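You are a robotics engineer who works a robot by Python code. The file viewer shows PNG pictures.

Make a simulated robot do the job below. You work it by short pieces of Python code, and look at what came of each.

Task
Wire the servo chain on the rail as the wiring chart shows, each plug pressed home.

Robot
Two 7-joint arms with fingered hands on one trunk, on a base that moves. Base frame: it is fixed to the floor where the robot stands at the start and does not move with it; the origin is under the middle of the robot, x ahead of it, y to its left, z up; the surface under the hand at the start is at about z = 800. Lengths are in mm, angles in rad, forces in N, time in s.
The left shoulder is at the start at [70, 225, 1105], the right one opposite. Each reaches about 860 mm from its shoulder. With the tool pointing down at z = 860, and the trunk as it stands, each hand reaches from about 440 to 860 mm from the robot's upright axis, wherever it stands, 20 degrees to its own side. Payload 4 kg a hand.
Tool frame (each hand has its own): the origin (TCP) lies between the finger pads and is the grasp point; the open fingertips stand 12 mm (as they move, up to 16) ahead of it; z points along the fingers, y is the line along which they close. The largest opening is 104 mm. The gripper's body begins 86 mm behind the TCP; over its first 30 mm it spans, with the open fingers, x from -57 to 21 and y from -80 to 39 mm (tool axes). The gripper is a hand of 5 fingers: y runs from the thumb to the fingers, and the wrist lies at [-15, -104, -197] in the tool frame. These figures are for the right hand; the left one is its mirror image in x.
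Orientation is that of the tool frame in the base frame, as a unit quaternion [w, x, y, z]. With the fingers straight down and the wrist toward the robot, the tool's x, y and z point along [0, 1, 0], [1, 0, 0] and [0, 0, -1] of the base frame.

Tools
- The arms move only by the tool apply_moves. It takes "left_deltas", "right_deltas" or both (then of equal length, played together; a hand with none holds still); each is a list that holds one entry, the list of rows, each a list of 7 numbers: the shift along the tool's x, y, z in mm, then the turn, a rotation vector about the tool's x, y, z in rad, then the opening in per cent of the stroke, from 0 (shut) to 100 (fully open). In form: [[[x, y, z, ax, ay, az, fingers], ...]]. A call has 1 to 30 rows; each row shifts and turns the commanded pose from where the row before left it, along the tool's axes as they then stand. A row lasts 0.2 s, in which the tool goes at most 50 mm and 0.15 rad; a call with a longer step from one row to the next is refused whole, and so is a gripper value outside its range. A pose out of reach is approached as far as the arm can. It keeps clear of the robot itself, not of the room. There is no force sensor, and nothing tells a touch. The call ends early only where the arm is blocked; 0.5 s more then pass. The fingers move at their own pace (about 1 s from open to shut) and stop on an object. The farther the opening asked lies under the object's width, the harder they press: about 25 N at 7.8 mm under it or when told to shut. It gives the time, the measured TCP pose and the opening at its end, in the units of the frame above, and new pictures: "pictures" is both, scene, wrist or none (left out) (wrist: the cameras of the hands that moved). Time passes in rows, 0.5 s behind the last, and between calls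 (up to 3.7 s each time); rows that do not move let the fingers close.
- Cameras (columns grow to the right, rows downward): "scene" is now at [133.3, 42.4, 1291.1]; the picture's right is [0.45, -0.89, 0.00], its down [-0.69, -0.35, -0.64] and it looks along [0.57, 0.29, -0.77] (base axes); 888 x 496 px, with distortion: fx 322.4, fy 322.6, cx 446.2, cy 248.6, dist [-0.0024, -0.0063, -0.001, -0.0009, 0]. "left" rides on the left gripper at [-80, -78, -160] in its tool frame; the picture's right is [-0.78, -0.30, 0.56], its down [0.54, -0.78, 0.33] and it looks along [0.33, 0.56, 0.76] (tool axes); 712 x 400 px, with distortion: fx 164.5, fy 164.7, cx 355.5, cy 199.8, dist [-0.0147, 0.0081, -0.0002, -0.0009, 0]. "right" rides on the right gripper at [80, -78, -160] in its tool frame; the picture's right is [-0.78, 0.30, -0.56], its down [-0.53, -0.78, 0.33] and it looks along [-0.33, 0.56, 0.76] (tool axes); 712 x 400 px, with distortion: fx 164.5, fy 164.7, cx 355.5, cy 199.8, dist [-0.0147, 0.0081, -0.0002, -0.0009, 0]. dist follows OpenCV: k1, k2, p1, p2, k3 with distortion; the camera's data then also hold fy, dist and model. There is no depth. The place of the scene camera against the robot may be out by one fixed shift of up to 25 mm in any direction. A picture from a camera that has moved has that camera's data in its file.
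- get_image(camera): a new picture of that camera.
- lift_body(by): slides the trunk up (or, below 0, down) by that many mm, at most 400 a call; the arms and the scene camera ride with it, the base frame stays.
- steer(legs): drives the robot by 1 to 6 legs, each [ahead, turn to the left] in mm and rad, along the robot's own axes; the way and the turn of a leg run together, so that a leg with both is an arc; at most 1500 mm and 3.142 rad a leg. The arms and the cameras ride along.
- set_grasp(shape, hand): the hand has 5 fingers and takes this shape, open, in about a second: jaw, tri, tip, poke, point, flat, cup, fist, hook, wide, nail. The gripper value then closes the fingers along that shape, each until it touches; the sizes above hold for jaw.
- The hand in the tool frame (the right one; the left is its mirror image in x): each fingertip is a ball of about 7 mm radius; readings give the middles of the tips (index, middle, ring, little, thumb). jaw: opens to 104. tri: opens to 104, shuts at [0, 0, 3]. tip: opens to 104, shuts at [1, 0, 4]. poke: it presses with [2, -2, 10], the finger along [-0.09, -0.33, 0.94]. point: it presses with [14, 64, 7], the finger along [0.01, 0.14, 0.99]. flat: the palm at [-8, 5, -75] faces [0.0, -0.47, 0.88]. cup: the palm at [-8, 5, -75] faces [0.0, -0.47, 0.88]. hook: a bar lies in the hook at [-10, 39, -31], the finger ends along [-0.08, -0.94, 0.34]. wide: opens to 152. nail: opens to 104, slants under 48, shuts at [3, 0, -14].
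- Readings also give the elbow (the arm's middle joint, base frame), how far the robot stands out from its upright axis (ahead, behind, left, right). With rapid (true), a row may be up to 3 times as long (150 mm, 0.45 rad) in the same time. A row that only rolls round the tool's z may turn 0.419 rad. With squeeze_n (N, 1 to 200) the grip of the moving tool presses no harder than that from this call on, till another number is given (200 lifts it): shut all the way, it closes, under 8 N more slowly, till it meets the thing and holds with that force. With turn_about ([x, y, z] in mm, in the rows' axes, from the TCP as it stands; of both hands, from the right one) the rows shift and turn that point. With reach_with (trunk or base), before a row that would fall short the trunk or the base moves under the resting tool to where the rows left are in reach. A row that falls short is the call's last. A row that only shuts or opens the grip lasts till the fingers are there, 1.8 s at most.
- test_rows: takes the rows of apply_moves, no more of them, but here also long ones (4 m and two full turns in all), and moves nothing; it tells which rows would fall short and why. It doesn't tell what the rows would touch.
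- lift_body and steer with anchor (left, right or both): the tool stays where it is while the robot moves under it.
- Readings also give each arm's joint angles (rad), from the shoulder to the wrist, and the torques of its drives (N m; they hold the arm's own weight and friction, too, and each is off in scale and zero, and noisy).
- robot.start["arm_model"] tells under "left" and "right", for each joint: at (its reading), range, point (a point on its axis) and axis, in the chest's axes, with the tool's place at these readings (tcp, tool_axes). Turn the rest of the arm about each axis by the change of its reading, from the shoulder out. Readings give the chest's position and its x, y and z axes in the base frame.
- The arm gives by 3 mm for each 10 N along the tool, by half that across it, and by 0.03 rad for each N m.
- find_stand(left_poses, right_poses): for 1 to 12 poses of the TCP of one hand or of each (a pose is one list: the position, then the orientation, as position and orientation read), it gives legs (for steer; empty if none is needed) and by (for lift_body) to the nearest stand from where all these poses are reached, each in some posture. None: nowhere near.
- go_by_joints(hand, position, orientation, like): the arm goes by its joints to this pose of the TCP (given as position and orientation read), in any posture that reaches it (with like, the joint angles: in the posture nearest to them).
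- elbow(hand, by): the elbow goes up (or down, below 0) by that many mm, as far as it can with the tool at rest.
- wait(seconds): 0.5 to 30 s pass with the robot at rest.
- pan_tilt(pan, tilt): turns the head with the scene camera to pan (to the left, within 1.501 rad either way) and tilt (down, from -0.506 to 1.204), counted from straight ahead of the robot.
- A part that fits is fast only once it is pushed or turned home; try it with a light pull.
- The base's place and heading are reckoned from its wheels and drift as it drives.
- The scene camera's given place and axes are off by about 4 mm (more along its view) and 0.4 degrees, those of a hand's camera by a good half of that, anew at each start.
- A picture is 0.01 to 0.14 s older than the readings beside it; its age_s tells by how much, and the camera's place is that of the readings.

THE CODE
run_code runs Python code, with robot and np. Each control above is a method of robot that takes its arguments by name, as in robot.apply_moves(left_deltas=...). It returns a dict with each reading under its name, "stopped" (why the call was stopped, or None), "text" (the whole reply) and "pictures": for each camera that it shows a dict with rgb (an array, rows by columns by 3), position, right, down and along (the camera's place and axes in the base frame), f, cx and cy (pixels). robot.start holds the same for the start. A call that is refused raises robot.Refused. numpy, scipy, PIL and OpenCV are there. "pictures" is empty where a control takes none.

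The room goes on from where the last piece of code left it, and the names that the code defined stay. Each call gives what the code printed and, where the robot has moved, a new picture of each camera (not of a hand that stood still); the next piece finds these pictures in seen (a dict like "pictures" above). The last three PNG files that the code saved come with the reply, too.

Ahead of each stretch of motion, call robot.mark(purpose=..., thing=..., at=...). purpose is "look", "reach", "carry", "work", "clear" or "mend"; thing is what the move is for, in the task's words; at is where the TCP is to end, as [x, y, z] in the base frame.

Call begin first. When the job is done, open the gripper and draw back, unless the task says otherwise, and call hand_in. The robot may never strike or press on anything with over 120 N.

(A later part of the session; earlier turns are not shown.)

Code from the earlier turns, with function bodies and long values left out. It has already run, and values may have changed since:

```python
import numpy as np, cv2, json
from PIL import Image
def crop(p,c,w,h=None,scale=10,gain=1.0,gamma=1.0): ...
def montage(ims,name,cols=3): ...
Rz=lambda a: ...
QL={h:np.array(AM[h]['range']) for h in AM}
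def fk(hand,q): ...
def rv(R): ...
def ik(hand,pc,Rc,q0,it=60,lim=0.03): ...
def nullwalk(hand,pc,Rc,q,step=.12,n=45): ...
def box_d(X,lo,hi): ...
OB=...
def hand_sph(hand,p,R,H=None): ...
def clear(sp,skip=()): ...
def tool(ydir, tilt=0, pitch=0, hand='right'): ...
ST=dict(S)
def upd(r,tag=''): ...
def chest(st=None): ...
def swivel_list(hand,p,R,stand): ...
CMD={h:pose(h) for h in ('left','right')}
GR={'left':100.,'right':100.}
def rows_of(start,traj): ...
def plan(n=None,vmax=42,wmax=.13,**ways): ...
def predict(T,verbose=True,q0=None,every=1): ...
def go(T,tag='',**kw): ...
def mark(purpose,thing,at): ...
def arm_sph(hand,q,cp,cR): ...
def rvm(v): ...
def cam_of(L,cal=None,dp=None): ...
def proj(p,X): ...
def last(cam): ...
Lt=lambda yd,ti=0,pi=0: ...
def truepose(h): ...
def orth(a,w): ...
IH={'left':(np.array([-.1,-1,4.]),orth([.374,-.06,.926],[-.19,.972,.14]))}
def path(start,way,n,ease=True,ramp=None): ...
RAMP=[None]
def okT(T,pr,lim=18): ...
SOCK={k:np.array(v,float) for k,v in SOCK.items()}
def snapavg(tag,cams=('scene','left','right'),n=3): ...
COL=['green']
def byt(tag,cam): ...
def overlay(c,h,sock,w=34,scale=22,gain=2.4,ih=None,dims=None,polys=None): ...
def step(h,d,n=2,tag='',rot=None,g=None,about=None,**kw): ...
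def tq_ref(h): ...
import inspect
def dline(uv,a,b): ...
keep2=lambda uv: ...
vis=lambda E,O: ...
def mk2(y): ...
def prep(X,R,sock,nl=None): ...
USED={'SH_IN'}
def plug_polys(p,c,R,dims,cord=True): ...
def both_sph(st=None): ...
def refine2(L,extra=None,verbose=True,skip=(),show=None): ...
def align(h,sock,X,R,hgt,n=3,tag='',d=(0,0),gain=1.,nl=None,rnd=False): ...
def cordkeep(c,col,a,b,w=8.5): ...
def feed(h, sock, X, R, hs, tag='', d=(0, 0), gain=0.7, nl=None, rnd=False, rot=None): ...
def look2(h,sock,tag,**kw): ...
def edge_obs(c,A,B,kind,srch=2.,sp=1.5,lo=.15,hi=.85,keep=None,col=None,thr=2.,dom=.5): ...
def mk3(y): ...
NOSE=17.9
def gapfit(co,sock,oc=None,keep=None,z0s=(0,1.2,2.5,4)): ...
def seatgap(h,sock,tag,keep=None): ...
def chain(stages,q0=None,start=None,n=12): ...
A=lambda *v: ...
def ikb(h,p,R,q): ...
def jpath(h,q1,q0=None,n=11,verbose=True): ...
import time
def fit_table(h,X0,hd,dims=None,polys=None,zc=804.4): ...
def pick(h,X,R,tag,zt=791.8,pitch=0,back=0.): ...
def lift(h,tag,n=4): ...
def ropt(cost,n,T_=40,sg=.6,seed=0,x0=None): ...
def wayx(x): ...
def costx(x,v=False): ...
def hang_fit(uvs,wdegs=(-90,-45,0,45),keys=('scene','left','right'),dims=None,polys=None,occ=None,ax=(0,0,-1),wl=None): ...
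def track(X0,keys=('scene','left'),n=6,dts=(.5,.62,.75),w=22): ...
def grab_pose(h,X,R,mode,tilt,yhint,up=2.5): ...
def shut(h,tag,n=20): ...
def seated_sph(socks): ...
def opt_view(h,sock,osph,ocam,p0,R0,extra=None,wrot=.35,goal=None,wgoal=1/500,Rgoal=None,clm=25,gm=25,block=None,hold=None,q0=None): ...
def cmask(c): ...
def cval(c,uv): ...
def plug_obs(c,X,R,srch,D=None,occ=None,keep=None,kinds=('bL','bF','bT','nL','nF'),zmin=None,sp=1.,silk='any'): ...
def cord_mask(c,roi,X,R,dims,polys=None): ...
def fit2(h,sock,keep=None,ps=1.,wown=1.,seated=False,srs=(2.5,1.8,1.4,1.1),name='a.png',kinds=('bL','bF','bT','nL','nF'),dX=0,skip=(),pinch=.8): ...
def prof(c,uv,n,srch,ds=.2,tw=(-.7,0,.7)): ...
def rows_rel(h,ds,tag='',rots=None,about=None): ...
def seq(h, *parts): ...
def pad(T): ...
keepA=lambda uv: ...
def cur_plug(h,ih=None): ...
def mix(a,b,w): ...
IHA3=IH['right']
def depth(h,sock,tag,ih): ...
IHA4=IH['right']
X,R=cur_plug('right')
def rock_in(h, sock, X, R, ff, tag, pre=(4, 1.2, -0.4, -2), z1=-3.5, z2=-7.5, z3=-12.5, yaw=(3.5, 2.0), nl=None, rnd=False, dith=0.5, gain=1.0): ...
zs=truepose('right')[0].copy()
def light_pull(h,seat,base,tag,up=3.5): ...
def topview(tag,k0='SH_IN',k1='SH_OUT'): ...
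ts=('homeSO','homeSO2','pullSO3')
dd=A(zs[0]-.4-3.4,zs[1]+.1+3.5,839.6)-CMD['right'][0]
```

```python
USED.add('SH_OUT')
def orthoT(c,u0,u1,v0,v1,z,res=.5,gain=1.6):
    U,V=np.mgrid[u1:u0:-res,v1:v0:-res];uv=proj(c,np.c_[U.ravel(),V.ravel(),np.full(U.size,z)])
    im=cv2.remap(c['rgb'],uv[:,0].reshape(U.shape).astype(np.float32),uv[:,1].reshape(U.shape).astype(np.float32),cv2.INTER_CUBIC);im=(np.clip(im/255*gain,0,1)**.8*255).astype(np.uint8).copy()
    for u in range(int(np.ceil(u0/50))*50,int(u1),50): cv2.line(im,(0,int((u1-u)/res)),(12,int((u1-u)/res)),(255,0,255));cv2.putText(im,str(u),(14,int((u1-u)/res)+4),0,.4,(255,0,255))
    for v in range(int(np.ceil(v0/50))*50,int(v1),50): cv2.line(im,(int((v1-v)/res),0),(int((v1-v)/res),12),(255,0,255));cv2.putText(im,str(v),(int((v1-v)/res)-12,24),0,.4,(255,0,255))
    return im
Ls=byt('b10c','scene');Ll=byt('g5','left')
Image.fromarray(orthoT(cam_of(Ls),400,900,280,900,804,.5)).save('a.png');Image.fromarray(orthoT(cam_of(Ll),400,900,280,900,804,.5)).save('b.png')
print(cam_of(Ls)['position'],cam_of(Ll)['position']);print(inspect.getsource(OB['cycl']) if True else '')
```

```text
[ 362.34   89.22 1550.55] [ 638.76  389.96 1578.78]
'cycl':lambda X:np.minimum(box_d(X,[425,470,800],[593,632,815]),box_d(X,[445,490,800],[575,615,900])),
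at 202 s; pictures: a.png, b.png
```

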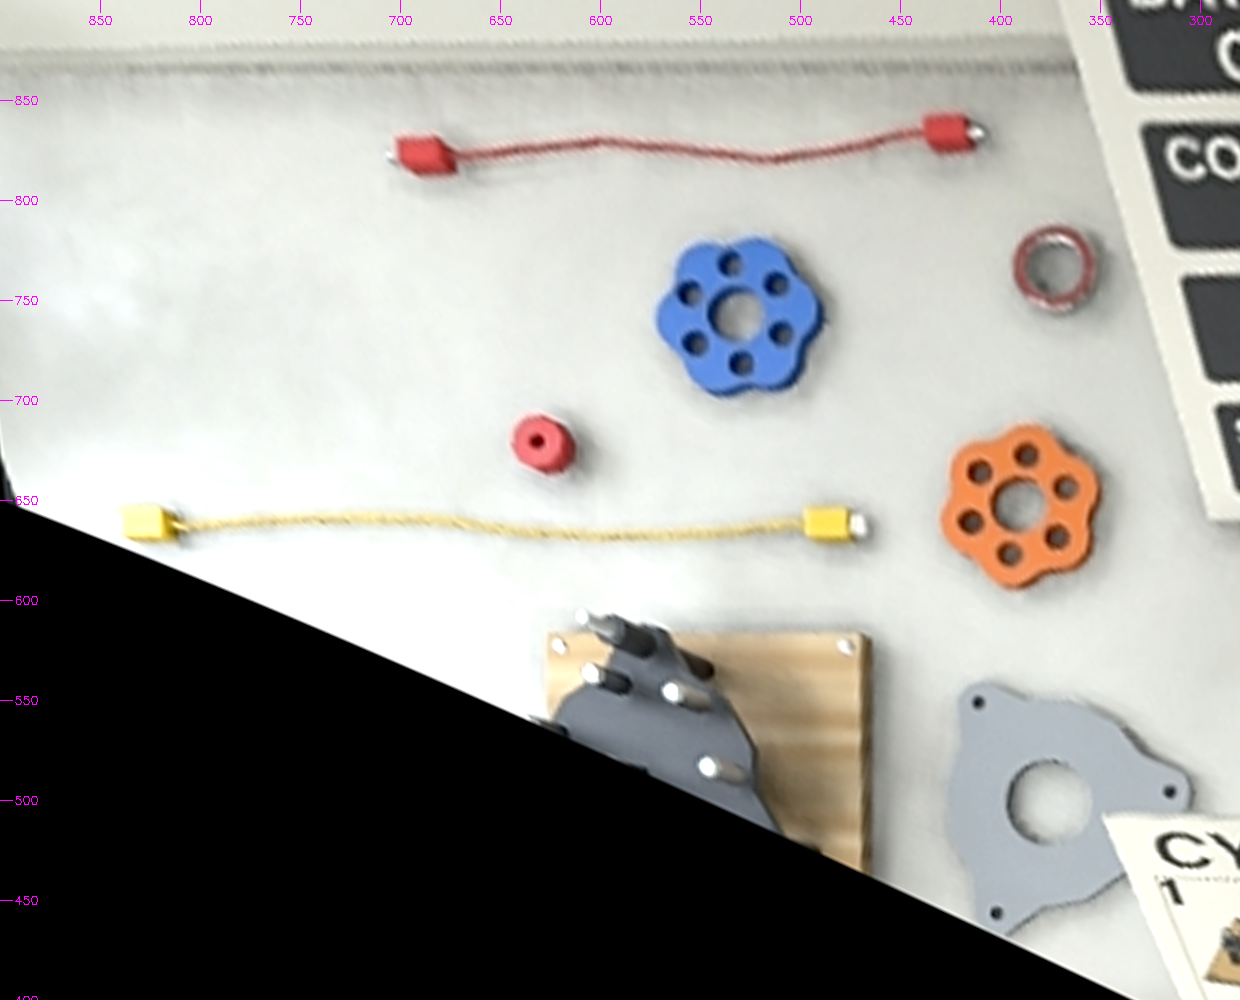

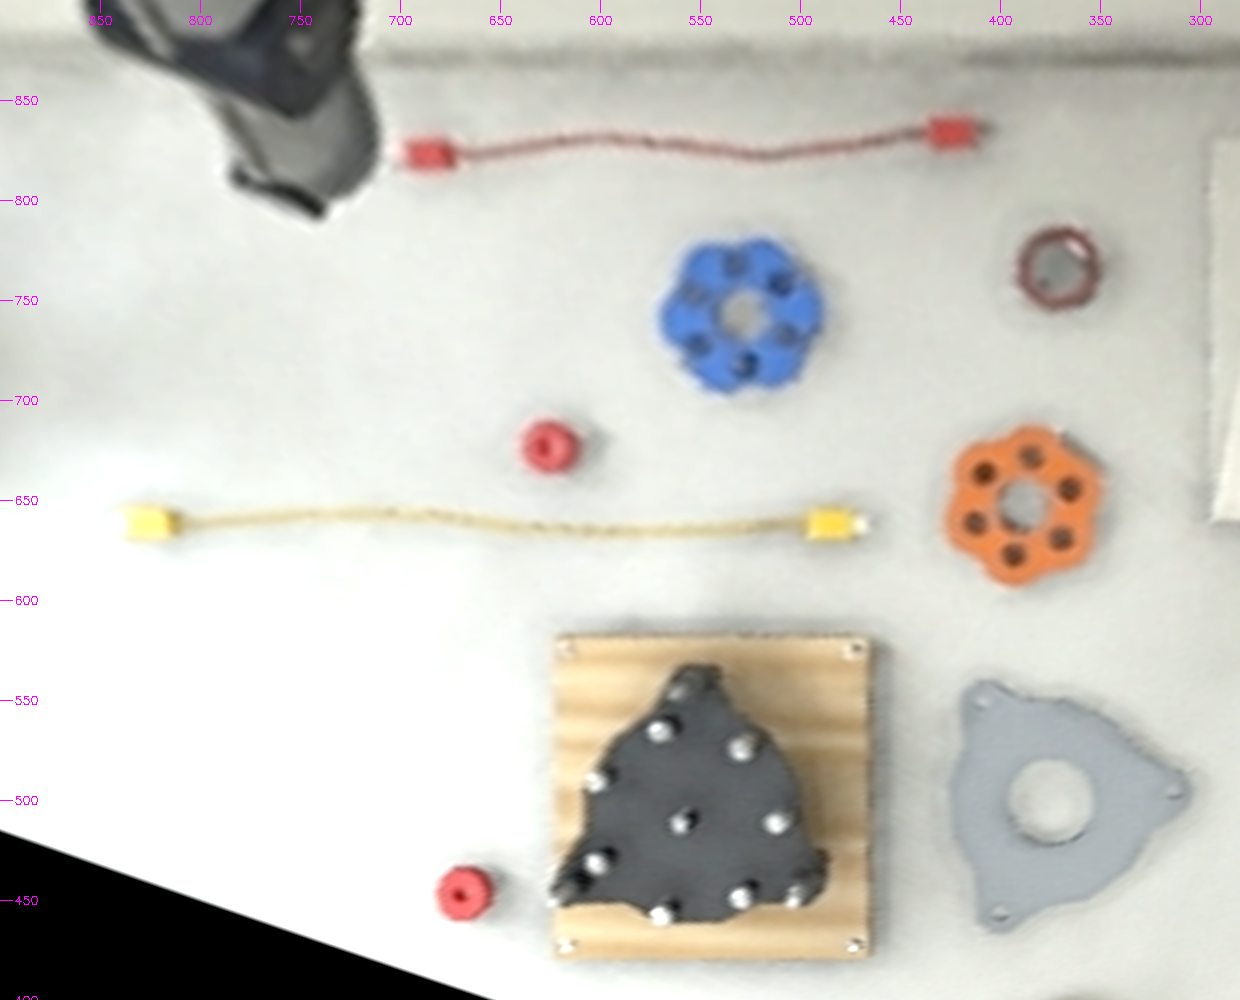

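```python
OB['cycl']=lambda X:np.minimum.reduce([box_d(X,[420,465,800],[586,625,815]),box_d(X,[440,495,800],[545,605,868]),box_d(X,[558,535,800],[574,555,898]),box_d(X,[440,485,800],[475,505,898]),box_d(X,[440,595,800],[475,615,898])])
pr_,Rr_=CMD['right'];pr_=truepose('right')[0]
st1=[('out',{'left':[(A(620,-130,950),Lt(-80,0,8)),(A(640,150,1080),Lt(-50,12,3)),(A(640,430,990),Lt(-8,0,0))],'right':[(pr_-Rr_[:,2]*50,Rr_),(A(640,-220,1020),tool(5,28,3)),(A(685,-75,1092),tool(15,27))]}),
('hover',{'left':[(A(639,480,880),Lt(0,-10)),(A(639,485,815),Lt(0,-10))]}),
('down',{'left':[(A(639,485,792),Lt(0,-10))]}),
('lift',{'left':[(A(639,510,930),Lt(-3,-3)),(A(640,540,1150),Lt(-20,12,5)),(A(640,400,1330),Lt(-45,22,8)),(A(635,15,1400),Lt(-75,20,6))]}),
('catch',{'right':[(A(677,30,1090),tool(15,27))]}),
('swap',{'left':[(A(640,90,1380),Lt(-80,22,6)),(A(650,130,1310),Lt(-85,25,6))],'right':[(A(675,-10,1200),tool(8,27,5)),(A(675,-25,1345),tool(0,22,12))]}),
('regrab',{'left':[(A(690,130,1200),Lt(-88,24)),(A(725,25,1062),Lt(-90,24))]}),
]
q_,cur_=chain(st1,n=16)
```

```text
out | l cl 41 cyc jm 0.07 q 0.18 1.71 -1.13 2.29 -0.03 -0.66 1.75 | r cl 14 rwall jm 0.61 q 0.48 0.53 -0.47 1.91 1.04 -1.32 0.32 | gap 88
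hover | l cl 23 cycl jm 0.25 q 0.09 1.25 -1.22 1.77 -0.30 -0.80 1.83 | gap 432
down | l cl 9 cycl jm 0.75 q 0.08 1.19 -1.23 1.69 -0.33 -0.77 1.85 | gap 453
lift | l cl 32 cycl jm 0.01 q -0.70 2.56 1.06 1.84 -0.42 0.73 2.97 | gap 129
catch | r cl 47 cyc jm 0.53 q 0.49 0.34 -0.64 1.98 0.79 -1.35 0.53 | gap 96
swap | l cl 108 bwall jm 0.04 q -0.92 2.23 1.01 1.91 -0.45 0.94 2.59 | r cl 54 cyc jm 0.15 q 1.01 0.31 -0.45 2.23 0.85 -1.86 0.94 | gap 70
regrab left FAIL [-1.14  2.56  0.71  1.64 -0.22  0.78  2.11]
at 202 s; pictures: none, as the robot has not moved
```

```python
def evalpath(h,way,q0=None,start=None,n=None,q6m=True):
    cp,cR=chest();q=np.array(ST[h+'_joint angles'] if q0 is None else q0);st=start or (*CMD[h],GR[h])
    tr=path(st,way,n or 16,False);mc=(1e9,'');mm=9;sphs=[]
    for p,R,g in tr:
        q,ok=ik(h,(p-cp)@cR,cR.T@R,q,lim=.01,it=15)
        if not ok: return -99,'fail',0,q,None
        sp=arm_sph(h,q,cp,cR);hs=hand_sph(h,p,R);mc=min(mc,clear(sp),clear(hs,('table','rail')));mm=min(mm,np.minimum(q-QL[h][:,0],QL[h][:,1]-q).min(),-q[5]-.15 if q6m else 9);sphs.append(np.r_[sp[6:],hs])
    return mc[0],mc[1],mm,q,sphs
def plen(P): return sum(np.linalg.norm(a[0]-b[0]) for a,b in zip(P,P[1:])),sum(np.linalg.norm(rv(a[1]@b[1].T)) for a,b in zip(P,P[1:]))
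def wayY(x):
    W=lambda i,p,a,s=(25,40,40):(A(*p)+x[6*i:6*i+3]*s,Lt(*(A(*a)+x[6*i+3:6*i+6]*14)))
    w1=[(A(620,-130,950),Lt(-80,0,8)),W(0,(660,150,1040),(-50,15,0)),W(1,(655,430,930),(-12,5,0),(20,20,20))]
    w2=[(A(639,482,860),Lt(-2,-8)),(A(639,485,792),Lt(0,-10))]
    w3=[(A(639,500,900),Lt(-2,-2,0)),W(2,(645,540,1140),(-10,20,0),(8,25,0)),W(3,(660,380,1330),(-35,25,5),(25,40,25)),(A(635,15,1400),Lt(-72,22,6))]
    return w1,w2,w3
def costY(x,v=False):
    q=None;st=None;c=0
    for k,w in enumerate(wayY(x)):
        e=evalpath('left',[(p,R,0) for p,R in w],q,st,n=(16,4,20)[k])
        if e[0]==-99: return 100
        Lp,Lr=plen([st or CMD['left']]+w);q=e[3];st=(*w[-1],0);c+=max(0,(40,0,30)[k]-e[0])*.1+max(0,.4-e[2])*8+Lp/500+Lr*.5
        if v: print(e[:4],Lp,Lr,[p.round() for p,R in w])
    return c+.02*x@x+.5*np.abs(q[:3]-[1.6,.45,-1.2]).sum()
xY=ropt(costY,24,55,sg=.8);costY(xY,True)
```

```text
best 18.93
(np.float64(40.74504916275602), 'cyc', np.float64(0.009999999999999787), array([-0.73,  1.53, -0.21,  1.62,  2.85, -0.41, -0.99])) 741.0888734949319 1.5026186841004576 [array([ 620., -130.,  950.]), array([ 661.,   93., 1056.]), array([649., 472., 929.])]
(np.float64(9.413904659389416), 'cycl', np.float64(0.015223614804879437), array([-0.55,  0.65, -0.05,  1.69, -0.06, -0.62,  0.76])) 138.6341628112907 0.7824236880047187 [array([639., 482., 860.]), array([639., 485., 792.])]
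(np.float64(35.53653847465414), 'cycl', np.float64(0.010000000000000009), array([-1.02,  2.46,  1.46,  1.86,  2.29, -0.88,  0.21])) 961.4744324817125 1.558157793322934 [array([639., 500., 900.]), array([ 647.,  520., 1140.]), array([ 653.,  353., 1352.]), array([ 635.,   15., 1400.])]
at 202 s; pictures: none, as the robot has not moved
```

```python
def Wp(x,i,p,a,s=(25,40,40),sa=12,h='left'): return (A(*p)+x[6*i:6*i+3]*s,tool(*(A(*a)+x[6*i+3:6*i+6]*sa),h))
def wayY1(x): return [(A(620,-125,930),Lt(-80,0,8)),Wp(x,0,(630,150,960),(-70,10,0)),Wp(x,1,(660,430,920),(-35,0,0),(20,20,15))]
wY2=[(A(641,480,855),Lt(-4,-8)),(A(639,485,792),Lt(0,-10))]
def stage_cost(h,w,q,st,n,cl,jm=.35,v=False):
    e=evalpath(h,[(p,R,0) for p,R in w],q,st,n=n)
    if e[0]==-99: return 50,None,None
    Lp,Lr=plen([st or CMD[h]]+w)
    if v: print(e[:4],'%.0f %.2f'%(Lp,Lr),[p.round() for p,R in w])
    return max(0,cl-e[0])*.1+max(0,jm-e[2])*8+Lp/500+Lr*.5,e[3],(*w[-1],0)
def costY1(x,v=False):
    c,q,st=stage_cost('left',wayY1(x),None,None,18,35,v=v)
    if q is None: return 100
    c2,q,st=stage_cost('left',wY2,q,st,6,5,v=v);return c+c2+.02*x@x if not v else (q,st)
costY1(np.zeros(12),True);xY1=ropt(costY1,12,15);qP,stP=costY1(xY1,True)
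def wayY3(x): return [(A(639,505,890),Lt(-8,-3,0)),Wp(x,0,(640,660,1120),(-45,12,0),(6,35,0)),Wp(x,1,(650,520,1320),(-65,20,3),(25,40,20)),(A(635,15,1400),Lt(-75,20,6))]
def costY3(x,v=False):
    c,q,st=stage_cost('left',wayY3(x),qP,stP,24,25,v=v)
    if q is None: return 100
    return c+.02*x@x+.3*np.abs(q[:3]-[1.6,.45,-1.2]).sum() if not v else (q,st)
costY3(np.zeros(12),True);xY3=ropt(costY3,12,25);qH,stH=costY3(xY3,True)
```

```text
(np.float64(34.810679386260404), 'chart', np.float64(0.04437365566596099), array([ 0.11,  1.53, -1.06,  1.95,  0.04, -0.19,  1.22])) 639 1.14 [array([ 620., -125.,  930.]), array([630., 150., 960.]), array([660., 430., 920.])]
(np.float64(9.413904659389416), 'cycl', np.float64(0.15948426661610202), array([-0.04,  1.17, -1.06,  1.69, -0.32, -0.75,  1.77])) 147 0.64 [array([641., 480., 855.]), array([639., 485., 792.])]
best 2.46
(np.float64(38.963657006739695), 'chart', np.float64(0.35706350615312177), array([ 0.06,  1.5 , -1.04,  2.05,  0.  , -0.51,  1.19])) 641 1.13 [array([ 620., -125.,  930.]), array([634., 154., 949.]), array([648., 435., 913.])]
(np.float64(9.413904659389342), 'cycl', np.float64(0.4024086108683481), array([-0.05,  1.17, -1.04,  1.69, -0.32, -0.75,  1.76])) 137 0.56 [array([641., 480., 855.]), array([639., 485., 792.])]
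best 14.53
(np.float64(31.04388320764358), 'cycl', np.float64(-0.8813241733883589), array([ 2.44,  0.59, -2.08,  1.84, -0.43,  0.73,  2.97])) 1029 2.05 [array([639., 505., 890.]), array([ 630.,  608., 1120.]), array([ 704.,  400., 1256.]), array([ 635.,   15., 1400.])]
at 202 s; pictures: none, as the robot has not moved
```

```python
def showpath(h,w,q,st,n=12):
    cp,cR=chest();q=np.array(q)
    for p,R,g in path(st,[(p,R,0) for p,R in w],n,False):
        q,ok=ik(h,(p-cp)@cR,cR.T@R,q,lim=.01,it=15);sp=arm_sph(h,q,cp,cR);print(p.round(),ok,'elb',sp[6,:3].round(),'wr',sp[-1,:3].round(),q)
showpath('left',wayY3(np.zeros(12)),qP,stP,16);print()
showpath('left',[(A(639,505,890),Lt(5,0,0)),(A(645,600,1120),Lt(20,20,0)),(A(720,500,1320),Lt(20,40,0)),(A(720,250,1420),Lt(10,40,5)),(A(680,15,1420),Lt(-30,30,6))],qP,stP,16)
```

```text
[639. 497. 863.] True elb [ 433.  644. 1319.] wr [ 535.  505. 1061.] [-0.11  1.43 -1.01  1.88 -0.35 -0.6   1.89]
[639. 523. 927.] True elb [ 443.  646. 1406.] wr [ 542.  558. 1125.] [-0.1   1.7  -1.06  1.94 -0.66 -0.37  2.27]
[639. 572. 987.] True elb [ 334.  660. 1400.] wr [ 557.  634. 1185.] [ 1.3   1.92 -2.08  1.85 -1.04  0.26  2.36]
[ 639.  624. 1044.] True elb [ 303.  657. 1380.] wr [ 575.  711. 1240.] [ 1.52  2.01 -2.    1.64 -0.89  0.78  2.07]
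[ 640.  657. 1101.] True elb [ 318.  659. 1379.] wr [ 598.  765. 1293.] [ 1.56  1.97 -1.85  1.44 -0.83  1.16  1.94]
[ 641.  651. 1163.] True elb [ 330.  660. 1384.] wr [ 618.  771. 1351.] [ 1.54  1.94 -1.66  1.39 -0.85  1.41  1.97]
[ 645.  614. 1233.] True elb [ 340.  661. 1388.] wr [ 639.  742. 1416.] [ 1.54  1.91 -1.45  1.46 -0.86  1.59  2.12]
[ 649.  561. 1293.] True elb [ 363.  660. 1389.] wr [ 660.  695. 1471.] [ 1.56  1.84 -1.29  1.54 -0.83  1.71  2.3 ]
[ 650.  509. 1324.] True elb [ 386.  659. 1389.] wr [ 676.  646. 1499.] [ 1.58  1.77 -1.22  1.62 -0.78  1.73  2.43]
[ 650.  455. 1343.] True elb [ 403.  656. 1390.] wr [ 679.  593. 1517.] [ 1.6   1.71 -1.18  1.74 -0.76  1.67  2.58]
[ 649.  395. 1360.] True elb [ 430.  651. 1391.] wr [ 681.  534. 1532.] [ 1.62  1.63 -1.14  1.85 -0.76  1.59  2.74]
[ 648.  330. 1374.] True elb [ 470.  638. 1395.] wr [ 683.  469. 1545.] [ 1.64  1.5  -1.11  1.93 -0.78  1.5   2.9 ]
[ 646.  260. 1385.] True elb [ 503.  619. 1432.] wr [ 684.  399. 1556.] [ 2.16  1.35 -1.66  1.99 -0.76  1.32  2.99]
[ 644.  184. 1393.] True elb [ 526.  583. 1502.] wr [ 685.  323. 1563.] [ 2.46  1.12 -2.04  2.   -0.64  1.07  2.98]
[ 640.  102. 1398.] True elb [ 555.  524. 1555.] wr [ 684.  242. 1567.] [ 2.46  0.86 -2.08  1.95 -0.54  0.87  2.99]
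[ 635.   15. 1400.] True elb [ 579.  447. 1591.] wr [ 682.  155. 1568.] [ 2.42  0.59 -2.07  1.84 -0.45  0.74  2.99]

[639. 498. 859.] True elb [ 431.  642. 1311.] wr [ 534.  495. 1057.] [-0.13  1.4  -0.99  1.88 -0.28 -0.69  1.95]
[639. 517. 925.] True elb [ 444.  647. 1394.] wr [ 531.  529. 1120.] [-0.19  1.66 -0.97  2.01 -0.37 -0.6   2.31]
[640. 550. 989.] True elb [ 446.  633. 1474.] wr [ 527.  572. 1181.] [-0.1   1.91 -1.12  2.07 -0.66 -0.5   2.81]
[ 642.  583. 1052.] True elb [ 369.  635. 1508.] wr [ 523.  614. 1239.] [ 0.43  2.06 -1.48  2.06 -0.8  -0.22  2.98]
[ 645.  600. 1113.] True elb [ 305.  628. 1519.] wr [ 519.  640. 1294.] [ 0.71  2.2  -1.54  2.06 -0.75  0.04  2.99]
[ 659.  590. 1176.] True elb [ 277.  617. 1530.] wr [ 527.  646. 1349.] [ 0.78  2.3  -1.43  2.06 -0.62  0.22  2.99]
[ 689.  561. 1241.] True elb [ 284.  604. 1557.] wr [ 552.  633. 1402.] [ 0.68  2.35 -1.21  2.06 -0.41  0.31  2.99]
[ 715.  523. 1296.] True elb [ 294.  588. 1583.] wr [ 572.  609. 1445.] [ 0.57  2.4  -1.02  2.07 -0.19  0.34  2.99]
[ 720.  481. 1336.] True elb [ 292.  569. 1604.] wr [ 575.  577. 1476.] [ 0.53  2.47 -0.9   2.12 -0.04  0.35  2.99]
[ 720.  424. 1371.] False elb [ 293.  544. 1628.] wr [ 578.  529. 1505.] [ 0.47  2.56 -0.74  2.2   0.08  0.32  2.99]
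[ 720.  355. 1400.] False elb [ 305.  539. 1635.] wr [ 584.  478. 1514.] [ 0.42  2.56 -0.57  2.27  0.17  0.23  2.99]
[ 720.  284. 1417.] False elb [ 327.  530. 1645.] wr [ 586.  418. 1517.] [ 0.33  2.56 -0.35  2.34  0.29  0.08  2.99]
[ 719.  218. 1420.] False elb [ 360.  518. 1655.] wr [ 595.  366. 1520.] [ 0.2   2.56 -0.12  2.35  0.34  0.02  2.99]
[ 710.  151. 1420.] False elb [ 399.  504. 1659.] wr [ 612.  320. 1527.] [0.05 2.56 0.1  2.3  0.3  0.06 2.99]
[ 697.   84. 1420.] False elb [ 443.  489. 1657.] wr [ 628.  275. 1530.] [-0.12  2.56  0.32  2.22  0.22  0.1   2.99]
[ 680.   15. 1420.] False elb [ 491.  474. 1645.] wr [ 646.  230. 1531.] [-0.31  2.56  0.54  2.13  0.11  0.15  2.99]
at 202 s; pictures: none, as the robot has not moved
```

```python
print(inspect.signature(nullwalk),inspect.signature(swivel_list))
def postures(h,p,R,q,steps=14,dz=25):
    cp,cR=chest();q,ok=ikb(h,p,R,q);out=[q]
    for sgn in (-1,1):
        qq=q.copy()
        for i in range(steps):
            _,_,P,A_=fk(h,qq);pt=fk(h,qq)[0];J=np.r_[np.cross(A_,pt-P).T,A_.T*200];n=np.linalg.svd(J)[2][-1]
            if i==0: n*=sgn*np.sign(fk(h,qq+n*.01)[2][3][2]-P[3][2])
            else: n*=np.sign(n@nprev)
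            nprev=n;qq,ok=ikb(h,p,R,qq+n*.18)
            if not ok or np.minimum(qq-QL[h][:,0],QL[h][:,1]-qq).min()<.03: break
            out=[qq]+out if sgn<0 else out+[qq]
    return out
PS=postures('left',*wY2[-1],qP)
for q in PS[::2]:
    sp=arm_sph('left',q,*chest());e=evalpath('left',[(p,R,0) for p,R in wayY3(np.zeros(12))],q,stP,n=24)
    print(q,'elb',sp[6,:3].round(),'%.0f %s'%clear(sp),'| lift',e[:4])
```

```text
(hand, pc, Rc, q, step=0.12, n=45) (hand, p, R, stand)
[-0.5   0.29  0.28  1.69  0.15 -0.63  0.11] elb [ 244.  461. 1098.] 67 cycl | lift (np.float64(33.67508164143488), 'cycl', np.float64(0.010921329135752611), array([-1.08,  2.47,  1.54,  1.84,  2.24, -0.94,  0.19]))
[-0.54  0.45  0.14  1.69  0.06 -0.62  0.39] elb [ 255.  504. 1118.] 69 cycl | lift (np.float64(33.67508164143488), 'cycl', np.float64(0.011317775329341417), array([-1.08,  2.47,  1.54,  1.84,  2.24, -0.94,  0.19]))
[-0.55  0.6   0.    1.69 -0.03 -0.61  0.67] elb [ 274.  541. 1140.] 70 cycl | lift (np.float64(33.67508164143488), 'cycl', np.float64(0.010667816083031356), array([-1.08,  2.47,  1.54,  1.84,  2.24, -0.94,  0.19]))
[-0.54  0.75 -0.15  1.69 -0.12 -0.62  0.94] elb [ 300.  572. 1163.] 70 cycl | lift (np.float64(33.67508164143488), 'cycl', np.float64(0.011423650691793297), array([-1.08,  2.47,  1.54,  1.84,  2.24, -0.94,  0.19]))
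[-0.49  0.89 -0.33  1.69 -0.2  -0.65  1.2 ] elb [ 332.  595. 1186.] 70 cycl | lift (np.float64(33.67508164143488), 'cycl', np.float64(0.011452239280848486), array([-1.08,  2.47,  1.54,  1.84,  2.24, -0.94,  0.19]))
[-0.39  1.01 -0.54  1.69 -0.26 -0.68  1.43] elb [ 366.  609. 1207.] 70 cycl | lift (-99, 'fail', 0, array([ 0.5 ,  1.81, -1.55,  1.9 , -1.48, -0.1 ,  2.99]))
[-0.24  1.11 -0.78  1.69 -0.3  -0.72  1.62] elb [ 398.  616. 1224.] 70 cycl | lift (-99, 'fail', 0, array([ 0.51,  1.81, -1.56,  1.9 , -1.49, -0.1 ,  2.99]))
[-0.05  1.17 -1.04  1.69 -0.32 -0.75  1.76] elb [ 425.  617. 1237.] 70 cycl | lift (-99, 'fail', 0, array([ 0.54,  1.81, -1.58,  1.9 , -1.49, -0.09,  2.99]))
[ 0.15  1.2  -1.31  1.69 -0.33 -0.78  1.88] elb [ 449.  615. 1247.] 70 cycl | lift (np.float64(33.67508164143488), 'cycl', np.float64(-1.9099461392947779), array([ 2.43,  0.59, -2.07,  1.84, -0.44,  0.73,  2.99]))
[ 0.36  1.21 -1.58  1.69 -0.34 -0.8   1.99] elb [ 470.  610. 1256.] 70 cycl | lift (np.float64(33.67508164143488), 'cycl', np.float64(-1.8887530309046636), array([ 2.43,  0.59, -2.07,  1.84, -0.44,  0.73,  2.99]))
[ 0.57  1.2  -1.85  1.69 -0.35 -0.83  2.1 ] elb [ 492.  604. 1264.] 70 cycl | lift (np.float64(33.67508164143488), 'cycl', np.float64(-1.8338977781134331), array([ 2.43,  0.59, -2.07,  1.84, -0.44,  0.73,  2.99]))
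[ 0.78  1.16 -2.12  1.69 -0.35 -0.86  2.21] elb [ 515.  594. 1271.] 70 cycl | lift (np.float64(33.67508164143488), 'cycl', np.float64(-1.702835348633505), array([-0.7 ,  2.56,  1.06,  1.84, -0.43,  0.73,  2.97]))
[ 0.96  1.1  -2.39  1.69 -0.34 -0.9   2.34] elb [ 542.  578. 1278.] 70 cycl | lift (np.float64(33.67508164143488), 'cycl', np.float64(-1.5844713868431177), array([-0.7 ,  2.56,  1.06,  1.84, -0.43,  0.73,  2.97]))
at 202 s; pictures: none, as the robot has not moved
```

```python
def evalpath(h,way,q0=None,start=None,n=None,q6m=True):
    cp,cR=chest();q=np.array(ST[h+'_joint angles'] if q0 is None else q0);st=start or (*CMD[h],GR[h])
    tr=path(st,way,n or 16,False);mc=(1e9,'');mm=9;sphs=[]
    for p,R,g in tr:
        q,ok=ik(h,(p-cp)@cR,cR.T@R,q,lim=.01,it=15)
        if not ok: return -99,'fail',0,q,None
        sp=arm_sph(h,q,cp,cR);hs=hand_sph(h,p,R);mc=min(mc,clear(sp),clear(hs,('table','rail')));mm=min(mm,np.minimum(q-QL[h][:,0],QL[h][:,1]-q).min(),*([-q[5]-.15,1.65-q[1]] if q6m else [9]));sphs.append(np.r_[sp[6:],hs])
    return mc[0],mc[1],mm,q,sphs
def wayY3(x): return [(A(641,490,890),Lt(-8+x[12]*6,-3+x[13]*6,x[14]*5)),Wp(x,0,(648,480,1130),(-35,15,0),(4,35,0),15),Wp(x,1,(690,330,1310),(-55,22,3),(25,40,15),15),(A(635,15,1400),Lt(-75,20,6))]
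rng=np.random.default_rng(3);out=[];t0=time.time()
while time.time()-t0<45:
    x=rng.normal(size=15)*1.1;i=rng.integers(0,16);e=evalpath('left',[(p,R,0) for p,R in wayY3(x)],PS[i],stP,n=16)
    if e[0]>15: out.append((e[2],i,x,e[3]))
out.sort(key=lambda o:-o[0]);print(len(out))
for o in out[:8]: print('%.2f'%o[0],o[1],o[2].round(1),o[3])
```

```text
576
0.33 0 [-1.  -1.9  1.1  0.2  1.2 -0.1  0.8 -0.6 -0.  -0.2  0.4  1.5  0.7 -3.2 -0.1] [ 1.48  0.49 -0.84  1.84  1.75 -1.44  0.43]
0.19 2 [-0.7 -0.9 -0.3  2.3 -0.3 -2.7 -0.4  0.4 -0.8  0.1  2.2  1.2  1.1 -1.4 -0.4] [ 1.39  0.4  -0.7   1.84  1.66 -1.57  0.44]
0.05 0 [ 1.1  0.3 -0.1  0.4  0.1  0.1 -0.5 -1.2  0.7 -1.4  1.1  2.4  1.7  2.6 -1.2] [ 1.56  0.54 -0.95  1.84  1.82 -1.35  0.41]
0.01 0 [ 0.1 -0.6  0.2  0.6 -0.2 -0.7 -0.7 -0.5 -0.6  0.1  2.9  1.2  0.   0.6  0.6] [ 1.53  0.52 -0.9   1.84  1.79 -1.39  0.42]
0.01 3 [ 0.5 -0.6  0.1  1.6  1.1 -0.5  0.1 -0.2  1.4 -0.5  1.4  1.8 -0.2  2.4 -0.3] [ 1.53  0.52 -0.91  1.84  1.79 -1.38  0.42]
0.01 1 [-0.8  1.7  1.1 -0.7  2.9 -3.1 -0.4 -0.3  0.6 -1.4  0.   0.3  1.3 -2.1 -0.7] [ 1.4   0.41 -0.71  1.84  1.66 -1.56  0.44]
0.01 3 [ 0.2 -1.   0.7  0.   1.2  0.8  1.2 -0.9 -0.6  1.1  3.3  0.9  0.8 -0.2  2.4] [ 1.55  0.54 -0.93  1.84  1.81 -1.36  0.41]
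-0.82 2 [-1.3 -0.5 -1.1 -1.   0.5  1.6 -0.3  0.   0.1  0.2 -1.4  1.9 -1.6 -0.7  2.3] [-1.11  2.47  1.58  1.84  2.21 -0.96  0.21]
at 202 s; pictures: none, as the robot has not moved
```

```python
pHY,RHY=A(635,15,1400),Lt(-75,20,6)
HS=postures('left',pHY,RHY,[1.48,0.49,-0.84,1.84,1.75,-1.44,0.43])
for q in HS[::3]: print(q,arm_sph('left',q,*chest())[6,:3].round())
def jp(h,q0,q1,n=9):
    cp,cR=chest();o=[];m=(1e9,'')
    for t in np.linspace(0,1,n):
        q=q0*(1-t)+q1*t;p,R,_,_=fk(h,q);p=cp+cR@p;m=min(m,clear(arm_sph(h,q,cp,cR)),clear(hand_sph(h,p,cR@R),('table',)));o.append(p)
    return np.array(o),m
for i in (2,8,14):
    q0,_=ikb('left',A(639,485,830),Lt(0,-10),PS[i])
    for j in range(0,len(HS),6):
        o,m=jp('left',q0,HS[j]);print(i,j,'%.0f %s'%m,o.round().astype(int).tolist()[1:-1])
```

```text
[ 1.21  0.11 -0.37  1.84  1.4  -1.93  0.43] [ 661.  280. 1285.]
[ 1.35  0.36 -0.64  1.84  1.62 -1.63  0.45] [ 675.  354. 1330.]
[ 1.56  0.54 -0.95  1.84  1.82 -1.35  0.41] [ 670.  410. 1391.]
[ 1.81  0.65 -1.28  1.84  2.02 -1.12  0.32] [ 652.  442. 1454.]
[ 2.07  0.67 -1.61  1.84  2.25 -0.93  0.18] [ 626.  455. 1513.]
[ 2.31  0.63 -1.92  1.84  2.52 -0.79 -0.02] [ 596.  453. 1566.]
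2 0 -20 chart [[701, 397, 855], [755, 302, 906], [791, 210, 982], [802, 130, 1076], [786, 67, 1175], [747, 27, 1267], [693, 11, 1343]]
2 6 -22 chart [[724, 367, 870], [786, 255, 944], [815, 159, 1037], [812, 83, 1135], [783, 33, 1225], [737, 6, 1300], [686, 2, 1357]]
2 12 -13 chart [[741, 320, 885], [796, 177, 984], [801, 71, 1093], [771, 3, 1189], [729, -27, 1260], [689, -30, 1312], [658, -13, 1355]]
8 0 -14 chart [[695, 432, 850], [744, 360, 886], [782, 276, 943], [802, 188, 1024], [796, 110, 1123], [762, 52, 1228], [705, 20, 1324]]
8 6 -18 chart [[700, 413, 853], [754, 330, 898], [793, 244, 966], [810, 162, 1053], [799, 93, 1151], [763, 45, 1248], [705, 19, 1333]]
8 12 -18 chart [[700, 382, 853], [751, 277, 907], [780, 180, 987], [784, 102, 1080], [765, 49, 1175], [728, 19, 1261], [683, 10, 1335]]
14 0 -16 chart [[711, 420, 856], [765, 347, 897], [800, 266, 955], [813, 183, 1032], [801, 108, 1124], [764, 51, 1224], [705, 19, 1320]]
14 6 -12 chart [[702, 427, 854], [754, 358, 894], [793, 279, 953], [812, 199, 1031], [806, 126, 1124], [772, 67, 1223], [713, 29, 1319]]
14 12 -22 chart [[693, 418, 849], [740, 339, 890], [775, 256, 953], [790, 177, 1037], [783, 111, 1132], [751, 62, 1230], [701, 31, 1321]]
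at 202 s; pictures: none, as the robot has not moved
```

```python
def wayY3(x): return [(A(641,490,890),Lt(-8+x[12]*6,-3+x[13]*6,x[14]*5)),Wp(x,0,(648,480,1130),(-35,15,0),(4,35,0),15),Wp(x,1,(690,330,1300),(-55,22,3),(25,40,15),15),(A(635,15,1400),Lt(-75,20+x[15]*6,6+x[16]*8))]
def costY3(x,v=False,i0=2):
    c,q,st=stage_cost('left',wayY3(x),PS[i0],stP,20,25,jm=.5,v=v)
    if q is None: return 100
    w=wayY3(x);return c+.015*x@x+max(0,w[1][0][0]-652)*.1+max(0,440-w[1][0][1])*.05 if not v else (q,st)
x0=np.r_[out[0][2],0,0]
xa=ropt(lambda x:costY3(x,i0=0)+costY3(x,i0=3),17,55,sg=.7,x0=x0)
for i in (0,2,3,5,7): costY3(xa,True,i)
print(xa.round(1));showpath('left',wayY3(xa),PS[2],stP,14)
```

```text
best 10.47
(np.float64(39.075456025439394), 'cycl', np.float64(0.29322107234438), array([ 1.28,  0.36, -0.58,  1.87,  1.61, -1.58,  0.43])) 863 2.85 [array([641., 490., 890.]), array([ 650.,  444., 1130.]), array([ 665.,  291., 1290.]), array([ 635.,   15., 1400.])]
(np.float64(39.075456025439394), 'cycl', np.float64(0.3010563210735908), array([ 1.41,  0.51, -0.79,  1.87,  1.75, -1.38,  0.4 ])) 863 2.85 [array([641., 490., 890.]), array([ 650.,  444., 1130.]), array([ 665.,  291., 1290.]), array([ 635.,   15., 1400.])]
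(np.float64(39.075456025439394), 'cycl', np.float64(0.2978427592465358), array([ 1.43,  0.52, -0.81,  1.87,  1.76, -1.36,  0.4 ])) 863 2.85 [array([641., 490., 890.]), array([ 650.,  444., 1130.]), array([ 665.,  291., 1290.]), array([ 635.,   15., 1400.])]
(np.float64(39.075456025439394), 'cycl', np.float64(-0.8724478526567712), array([-0.7 ,  2.52,  1.01,  1.87,  2.84, -0.66, -0.3 ])) 863 2.85 [array([641., 490., 890.]), array([ 650.,  444., 1130.]), array([ 665.,  291., 1290.]), array([ 635.,   15., 1400.])]
(np.float64(39.075456025439394), 'cycl', np.float64(-0.8724478521811734), array([-0.7 ,  2.52,  1.01,  1.87,  2.84, -0.66, -0.3 ])) 863 2.85 [array([641., 490., 890.]), array([ 650.,  444., 1130.]), array([ 665.,  291., 1290.]), array([ 635.,   15., 1400.])]
[ 0.5 -1.  -0.2  1.4  0.7 -0.7 -1.  -1.  -0.6  1.3  1.6  1.9  0.4 -3.6 -1.1  0.5  0.6]
[640. 490. 865.] True elb [ 254.  524. 1133.] wr [ 545.  441. 1061.] [-0.58  0.51  0.15  1.95 -0.01 -0.93  0.33]
[642. 489. 930.] True elb [ 267.  563. 1163.] wr [ 556.  454. 1134.] [-0.64  0.66  0.26  2.13  0.25 -1.1   0.29]
[644. 481. 994.] True elb [ 278.  594. 1197.] wr [ 570.  489. 1205.] [-0.71  0.78  0.49  2.2   0.69 -1.17  0.25]
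[ 646.  468. 1053.] True elb [ 291.  610. 1217.] wr [ 585.  520. 1262.] [-0.72  0.85  0.7   2.2   1.08 -1.26  0.23]
[ 649.  452. 1106.] True elb [ 307.  617. 1223.] wr [ 599.  546. 1303.] [-0.68  0.9   0.83  2.15  1.39 -1.36  0.23]
[ 652.  434. 1152.] True elb [ 316.  615. 1218.] wr [ 602.  563. 1328.] [-0.62  0.9   0.9   2.12  1.6  -1.4   0.19]
[ 656.  406. 1193.] True elb [ 325.  608. 1206.] wr [ 601.  564. 1342.] [-0.54  0.88  0.91  2.13  1.76 -1.37  0.11]
[ 661.  370. 1231.] True elb [ 340.  601. 1193.] wr [ 606.  553. 1347.] [-0.45  0.86  0.86  2.15  1.88 -1.31  0.05]
[ 664.  328. 1265.] True elb [ 360.  591. 1180.] wr [ 616.  530. 1347.] [-0.33  0.84  0.76  2.17  1.98 -1.22 -0.02]
[ 665.  282. 1296.] True elb [ 392.  586. 1178.] wr [ 631.  496. 1354.] [-0.19  0.86  0.6   2.19  2.04 -1.13 -0.06]
[ 662.  229. 1326.] True elb [ 456.  612. 1247.] wr [ 653.  436. 1409.] [ 0.1   1.12  0.28  2.21  2.05 -1.01  0.03]
[ 656.  165. 1353.] True elb [ 537.  589. 1298.] wr [ 670.  360. 1461.] [ 0.82  1.14 -0.39  2.18  1.98 -1.03  0.19]
[ 647.   93. 1378.] True elb [ 622.  503. 1313.] wr [ 681.  270. 1510.] [ 1.2   0.83 -0.64  2.07  1.83 -1.23  0.37]
[ 635.   15. 1400.] True elb [ 670.  406. 1355.] wr [ 687.  169. 1554.] [ 1.43  0.53 -0.81  1.87  1.77 -1.36  0.4 ]
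at 202 s; pictures: none, as the robot has not moved
```

```python
def wayY3(x): return [(A(641,480,890),Lt(x[12]*8,-24+x[13]*8,-10+x[14]*8)),Wp(x,0,(648,450,1130),(0,-28,-18),(4,25,0),14),Wp(x,1,(675,280,1290),(-25,-10,-10),(25,40,15),15),(A(635,15,1400),Lt(-75,20+x[15]*6,6+x[16]*8))]
for i in (4,8,14): costY3(np.zeros(17),True,i)
xa=ropt(lambda x:costY3(x,i0=14)+costY3(x,i0=9),17,50,sg=.7)
for i in (4,8,11,14,17): costY3(xa,True,i)
print(xa.round(1));showpath('left',wayY3(xa),PS[14],stP,14)
```

```text
(np.float64(35.822559860678986), 'cycl', np.float64(0.010000000000000009), array([ 1.34,  0.35, -0.63,  1.84,  1.61, -1.64,  0.45])) 865 1.97 [array([641., 480., 890.]), array([ 648.,  450., 1130.]), array([ 675.,  280., 1290.]), array([ 635.,   15., 1400.])]
(np.float64(35.822559860678986), 'cycl', np.float64(0.010000000000000009), array([ 1.34,  0.35, -0.63,  1.84,  1.61, -1.64,  0.45])) 865 1.97 [array([641., 480., 890.]), array([ 648.,  450., 1130.]), array([ 675.,  280., 1290.]), array([ 635.,   15., 1400.])]
(np.float64(35.822559860678986), 'cycl', np.float64(0.010000000000000009), array([ 1.34,  0.35, -0.63,  1.84,  1.61, -1.64,  0.45])) 865 1.97 [array([641., 480., 890.]), array([ 648.,  450., 1130.]), array([ 675.,  280., 1290.]), array([ 635.,   15., 1400.])]
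best 11.65
(np.float64(36.26216904186569), 'cycl', np.float64(0.010167101965814496), array([ 1.33,  0.26, -0.56,  1.94,  1.4 , -1.78,  0.43])) 858 2.13 [array([641., 480., 890.]), array([ 645.,  441., 1130.]), array([ 670.,  304., 1270.]), array([ 635.,   15., 1400.])]
(np.float64(36.26216904186569), 'cycl', np.float64(0.16100781041705647), array([ 1.37,  0.31, -0.62,  1.94,  1.45, -1.72,  0.43])) 858 2.13 [array([641., 480., 890.]), array([ 645.,  441., 1130.]), array([ 670.,  304., 1270.]), array([ 635.,   15., 1400.])]
(np.float64(36.26216904186569), 'cycl', np.float64(0.13729286933149965), array([ 1.38,  0.33, -0.64,  1.94,  1.47, -1.69,  0.44])) 858 2.13 [array([641., 480., 890.]), array([ 645.,  441., 1130.]), array([ 670.,  304., 1270.]), array([ 635.,   15., 1400.])]
(np.float64(36.26216904186569), 'cycl', np.float64(0.11372620015505919), array([ 1.43,  0.38, -0.71,  1.94,  1.51, -1.62,  0.44])) 858 2.13 [array([641., 480., 890.]), array([ 645.,  441., 1130.]), array([ 670.,  304., 1270.]), array([ 635.,   15., 1400.])]
(np.float64(36.26216904186569), 'cycl', np.float64(0.10220336752236414), array([ 1.54,  0.49, -0.87,  1.94,  1.61, -1.46,  0.45])) 858 2.13 [array([641., 480., 890.]), array([ 645.,  441., 1130.]), array([ 670.,  304., 1270.]), array([ 635.,   15., 1400.])]
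[-0.6 -0.4 -1.2 -0.3  0.6 -1.1 -0.2  0.6 -1.3 -1.1  0.7  0.3  0.7  0.4  0.1 -2.   0.2]
[640. 482. 857.] True elb [ 444.  627. 1274.] wr [ 560.  433. 1060.] [ 0.08  1.28 -1.07  1.93  0.04 -1.01  1.49]
[642. 477. 923.] True elb [ 453.  635. 1308.] wr [ 584.  416. 1131.] [ 0.19  1.38 -1.03  2.09  0.32 -1.18  1.28]
[643. 469. 994.] True elb [ 453.  642. 1348.] wr [ 606.  411. 1206.] [ 0.31  1.5  -0.95  2.22  0.63 -1.27  1.07]
[ 644.  459. 1061.] True elb [ 453.  644. 1366.] wr [ 629.  403. 1278.] [ 0.45  1.54 -0.83  2.27  0.94 -1.43  0.87]
[ 645.  445. 1119.] True elb [ 466.  638. 1355.] wr [ 652.  390. 1336.] [ 0.59  1.48 -0.72  2.25  1.16 -1.67  0.71]
[ 649.  424. 1164.] True elb [ 459.  642. 1371.] wr [ 643.  391. 1385.] [ 0.66  1.52 -0.63  2.29  1.31 -1.64  0.62]
[ 657.  393. 1202.] True elb [ 457.  643. 1378.] wr [ 631.  390. 1424.] [ 0.73  1.54 -0.56  2.33  1.42 -1.56  0.54]
[ 666.  353. 1235.] True elb [ 469.  638. 1368.] wr [ 624.  382. 1453.] [ 0.8   1.48 -0.49  2.34  1.5  -1.52  0.48]
[ 670.  310. 1266.] True elb [ 490.  628. 1353.] wr [ 617.  372. 1475.] [ 0.86  1.39 -0.44  2.34  1.56 -1.49  0.44]
[ 669.  263. 1297.] True elb [ 547.  588. 1323.] wr [ 623.  345. 1500.] [ 1.    1.16 -0.44  2.3   1.57 -1.63  0.45]
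[ 665.  210. 1325.] True elb [ 598.  538. 1318.] wr [ 630.  308. 1524.] [ 1.15  0.95 -0.5   2.24  1.58 -1.7   0.47]
[ 658.  150. 1352.] True elb [ 637.  482. 1325.] wr [ 636.  262. 1545.] [ 1.27  0.76 -0.57  2.17  1.57 -1.71  0.49]
[ 648.   85. 1377.] True elb [ 664.  422. 1338.] wr [ 640.  210. 1563.] [ 1.36  0.57 -0.64  2.07  1.55 -1.68  0.48]
[ 635.   15. 1400.] True elb [ 677.  360. 1352.] wr [ 642.  150. 1579.] [ 1.42  0.38 -0.7   1.94  1.51 -1.62  0.44]
at 202 s; pictures: none, as the robot has not moved
```

```python
COL[0]='yellow';pr_,Rr_=CMD['right'];rel=A(3.2,-2.9,10.6);sav=(CMD['right'],GR['right']);CMD['right']=(pr_+rel,Rr_);GR['right']=22;RAMP[0]=3
w1=wayY1(xY1);p1=pr_+rel
T=pad({'left':seq('left',([(*w1[0],30),(*w1[1],60),(*w1[2],90)],19)),'right':seq('right',([(p1+[2,-14,42],Rr_,22),(A(610,-250,965),tool(0,27,2),24),(A(650,-185,1045),tool(7,27,1),28),(A(688,-72,1092),tool(15,27),34)],19))})
pr=predict(T,every=3);ok=okT(T,pr,18);CMD['right'],GR['right']=sav
if ok:
    mark('clear','blue plug in SHOULDER OUT',p1+[2,-14,42])
    step('right',rel,2,'relSO');step('right',[0,0,0],1,'relSO',g=22)
    mark('reach','yellow lead, near plug',A(639,485,792));go(T,'y1')
    upd(robot.set_grasp(shape='nail',hand='left'));GR['left']=100
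    T=plan(left=[(*wY2[0],24),(A(639,485,815),Lt(0,-10),24)],vmax=28);pr=predict(T,every=2)
    if okT(T,pr,10): go(T,'y2');snapavg('y2',('left','right'),3);Xb,Rb=fit_table('left',[639,485],-90)
```

```text
rows 19 {'left': (np.float64(40.6), np.float64(0.112)), 'right': (np.float64(22.4), np.float64(0.032))}
l 0 [ 630. -168.  884.] ok elb [ 544.  268. 1123.] arm 58 cyc hand 47 chart 0.65 0.02 -1.38 1.25 0.33 -0.60 0.18
l 3 [620. -96. 935.] ok elb [ 577.  343. 1143.] arm 104 cyc hand 52 chart 0.72 0.27 -1.36 1.59 0.63 -0.76 0.18
l 6 [626.  15. 945.] ok elb [ 565.  448. 1162.] arm 115 cyc hand 52 chart 0.67 0.59 -1.33 1.88 0.63 -0.76 0.20
l 9 [633. 136. 949.] ok elb [ 534.  548. 1216.] arm 130 cyc hand 48 chart 0.62 0.95 -1.31 2.05 0.72 -0.61 0.14
l 12 [639. 248. 944.] ok elb [ 483.  609. 1266.] arm 135 cyc hand 42 chart 0.42 1.22 -1.19 2.15 0.51 -0.56 0.42
l 15 [644. 361. 928.] ok elb [ 451.  638. 1318.] arm 168 cyc hand 52 chart 0.18 1.42 -1.07 2.13 0.20 -0.51 0.87
l 18 [648. 435. 913.] ok elb [ 443.  645. 1343.] arm 190 cycl hand 98 cycl 0.07 1.50 -1.05 2.05 0.01 -0.51 1.18
r 0 [ 584. -258.  857.] ok elb [ 178. -285. 1112.] arm 37 rwall hand 36 rwall -0.13 0.61 -0.11 1.51 1.27 -0.77 -0.26
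r 3 [ 589. -267.  911.] ok elb [ 173. -307. 1128.] arm 26 rwall hand 25 rwall -0.13 0.70 -0.07 1.64 1.27 -0.85 -0.16
r 6 [ 611. -248.  969.] ok elb [ 192. -323. 1138.] arm 38 rwall hand 37 rwall -0.04 0.74 -0.10 1.76 1.24 -0.95 -0.06
r 9 [ 635. -214. 1019.] ok elb [ 227. -331. 1141.] arm 49 rwall hand 64 rwall 0.10 0.74 -0.17 1.85 1.20 -1.08 0.07
r 12 [ 657. -169. 1055.] ok elb [ 269. -326. 1139.] arm 54 rwall hand 94 chart 0.26 0.69 -0.27 1.89 1.15 -1.19 0.18
r 15 [ 676. -114. 1081.] ok elb [ 316. -310. 1135.] arm 70 rwall hand 78 chart 0.40 0.59 -0.38 1.91 1.08 -1.28 0.27
r 18 [ 688.  -72. 1092.] ok elb [ 346. -292. 1132.] arm 88 rwall hand 70 chart 0.48 0.51 -0.46 1.90 1.03 -1.32 0.32
hand-hand [58, 82, 110, 132, 155, 181, 211, 242, 271, 298, 323, 347, 371, 394, 417, 437, 447, 447, 447]
min clearance 25 rwall
['every row is in reach']
step right [ 3.2 -2.9 10.6] read err [-0.54 -1.8   1.4 ] open 7.6 tq [4.38, 7.9, 4.57, 4.92, -0.07, 0.05, -0.16]
step right [0. 0. 0.] read err [-0.81 -2.97  1.6 ] open 23.6 tq [4.72, 7.63, 5.38, 5.43, 0.2, 0.52, -0.17]
left err [-1.8   1.09  0.67] deg [ 0.07 -0.17  0.09]
right err [-1.04  0.04  2.7 ] deg [ 0.04 -0.25  0.16]
t 208.2 chest [ 227.16  127.31 1382.5 ] head -14.3
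left p [645.85 436.22 913.7 ] open 93.3 elbow [ 447.11  645.9  1347.5 ] q 0.04 1.51 -1.03 2.06 -0.02 -0.51 1.22 arm 191 cycl hand 97 cycl
right p [ 686.96  -71.96 1094.7 ] open 33.5 elbow [ 344.96 -290.89 1131.5 ] q 0.48 0.51 -0.46 1.91 1.03 -1.33 0.33 arm 86 rwall hand 72 chart
l 0 [647. 440. 912.] ok elb [ 442.  643. 1349.] arm 189 cycl hand 94 cycl 0.03 1.52 -1.03 2.06 -0.06 -0.52 1.29
l 2 [645. 463. 896.] ok elb [ 440.  643. 1339.] arm 168 cycl hand 71 cycl -0.02 1.49 -1.04 2.02 -0.21 -0.61 1.57
l 4 [641. 480. 855.] ok elb [ 434.  637. 1300.] arm 126 cycl hand 47 cycl -0.07 1.37 -1.04 1.91 -0.28 -0.73 1.78
l 6 [639. 485. 815.] ok elb [ 428.  625. 1260.] arm 89 cycl hand 23 cycl -0.06 1.24 -1.05 1.78 -0.30 -0.78 1.78
min clearance 23 cycl
['every row is in reach']
left err [-0.42 -0.4   1.8 ] deg [ 0.01 -0.1  -0.02]
t 211.0 chest [ 227.04  127.24 1383.  ] head -14.3
left p [638.58 484.6  816.8 ] open 29.7 elbow [ 433.14  623.82 1261.6 ] q -0.03 1.24 -1.08 1.78 -0.29 -0.79 1.78 arm 91 cycl hand 23 cycl
refine left no features
plug [638.58, 485.82, 804.41] axis [-0.011, -1.0, -0.004] width [1.0, -0.011, 0.003] sd [0.1, 0.12, 0.07] [0.4, 0.4, 0.5] rms 2.82
heading -90.6
plug in tool [-0.17, -0.51, 14.28] pinch mid [ -3.25  -2.6  -14.25] pinch in plug frame [7.9, -1.97, 27.6] axis in tool [-0.985, -0.013, -0.17] width in tool [-0.013, 1.0, -0.003]
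true-cmd [ 0.07 -1.49  3.5 ]
at 211 s; pictures: scene, right, left, a.png
```

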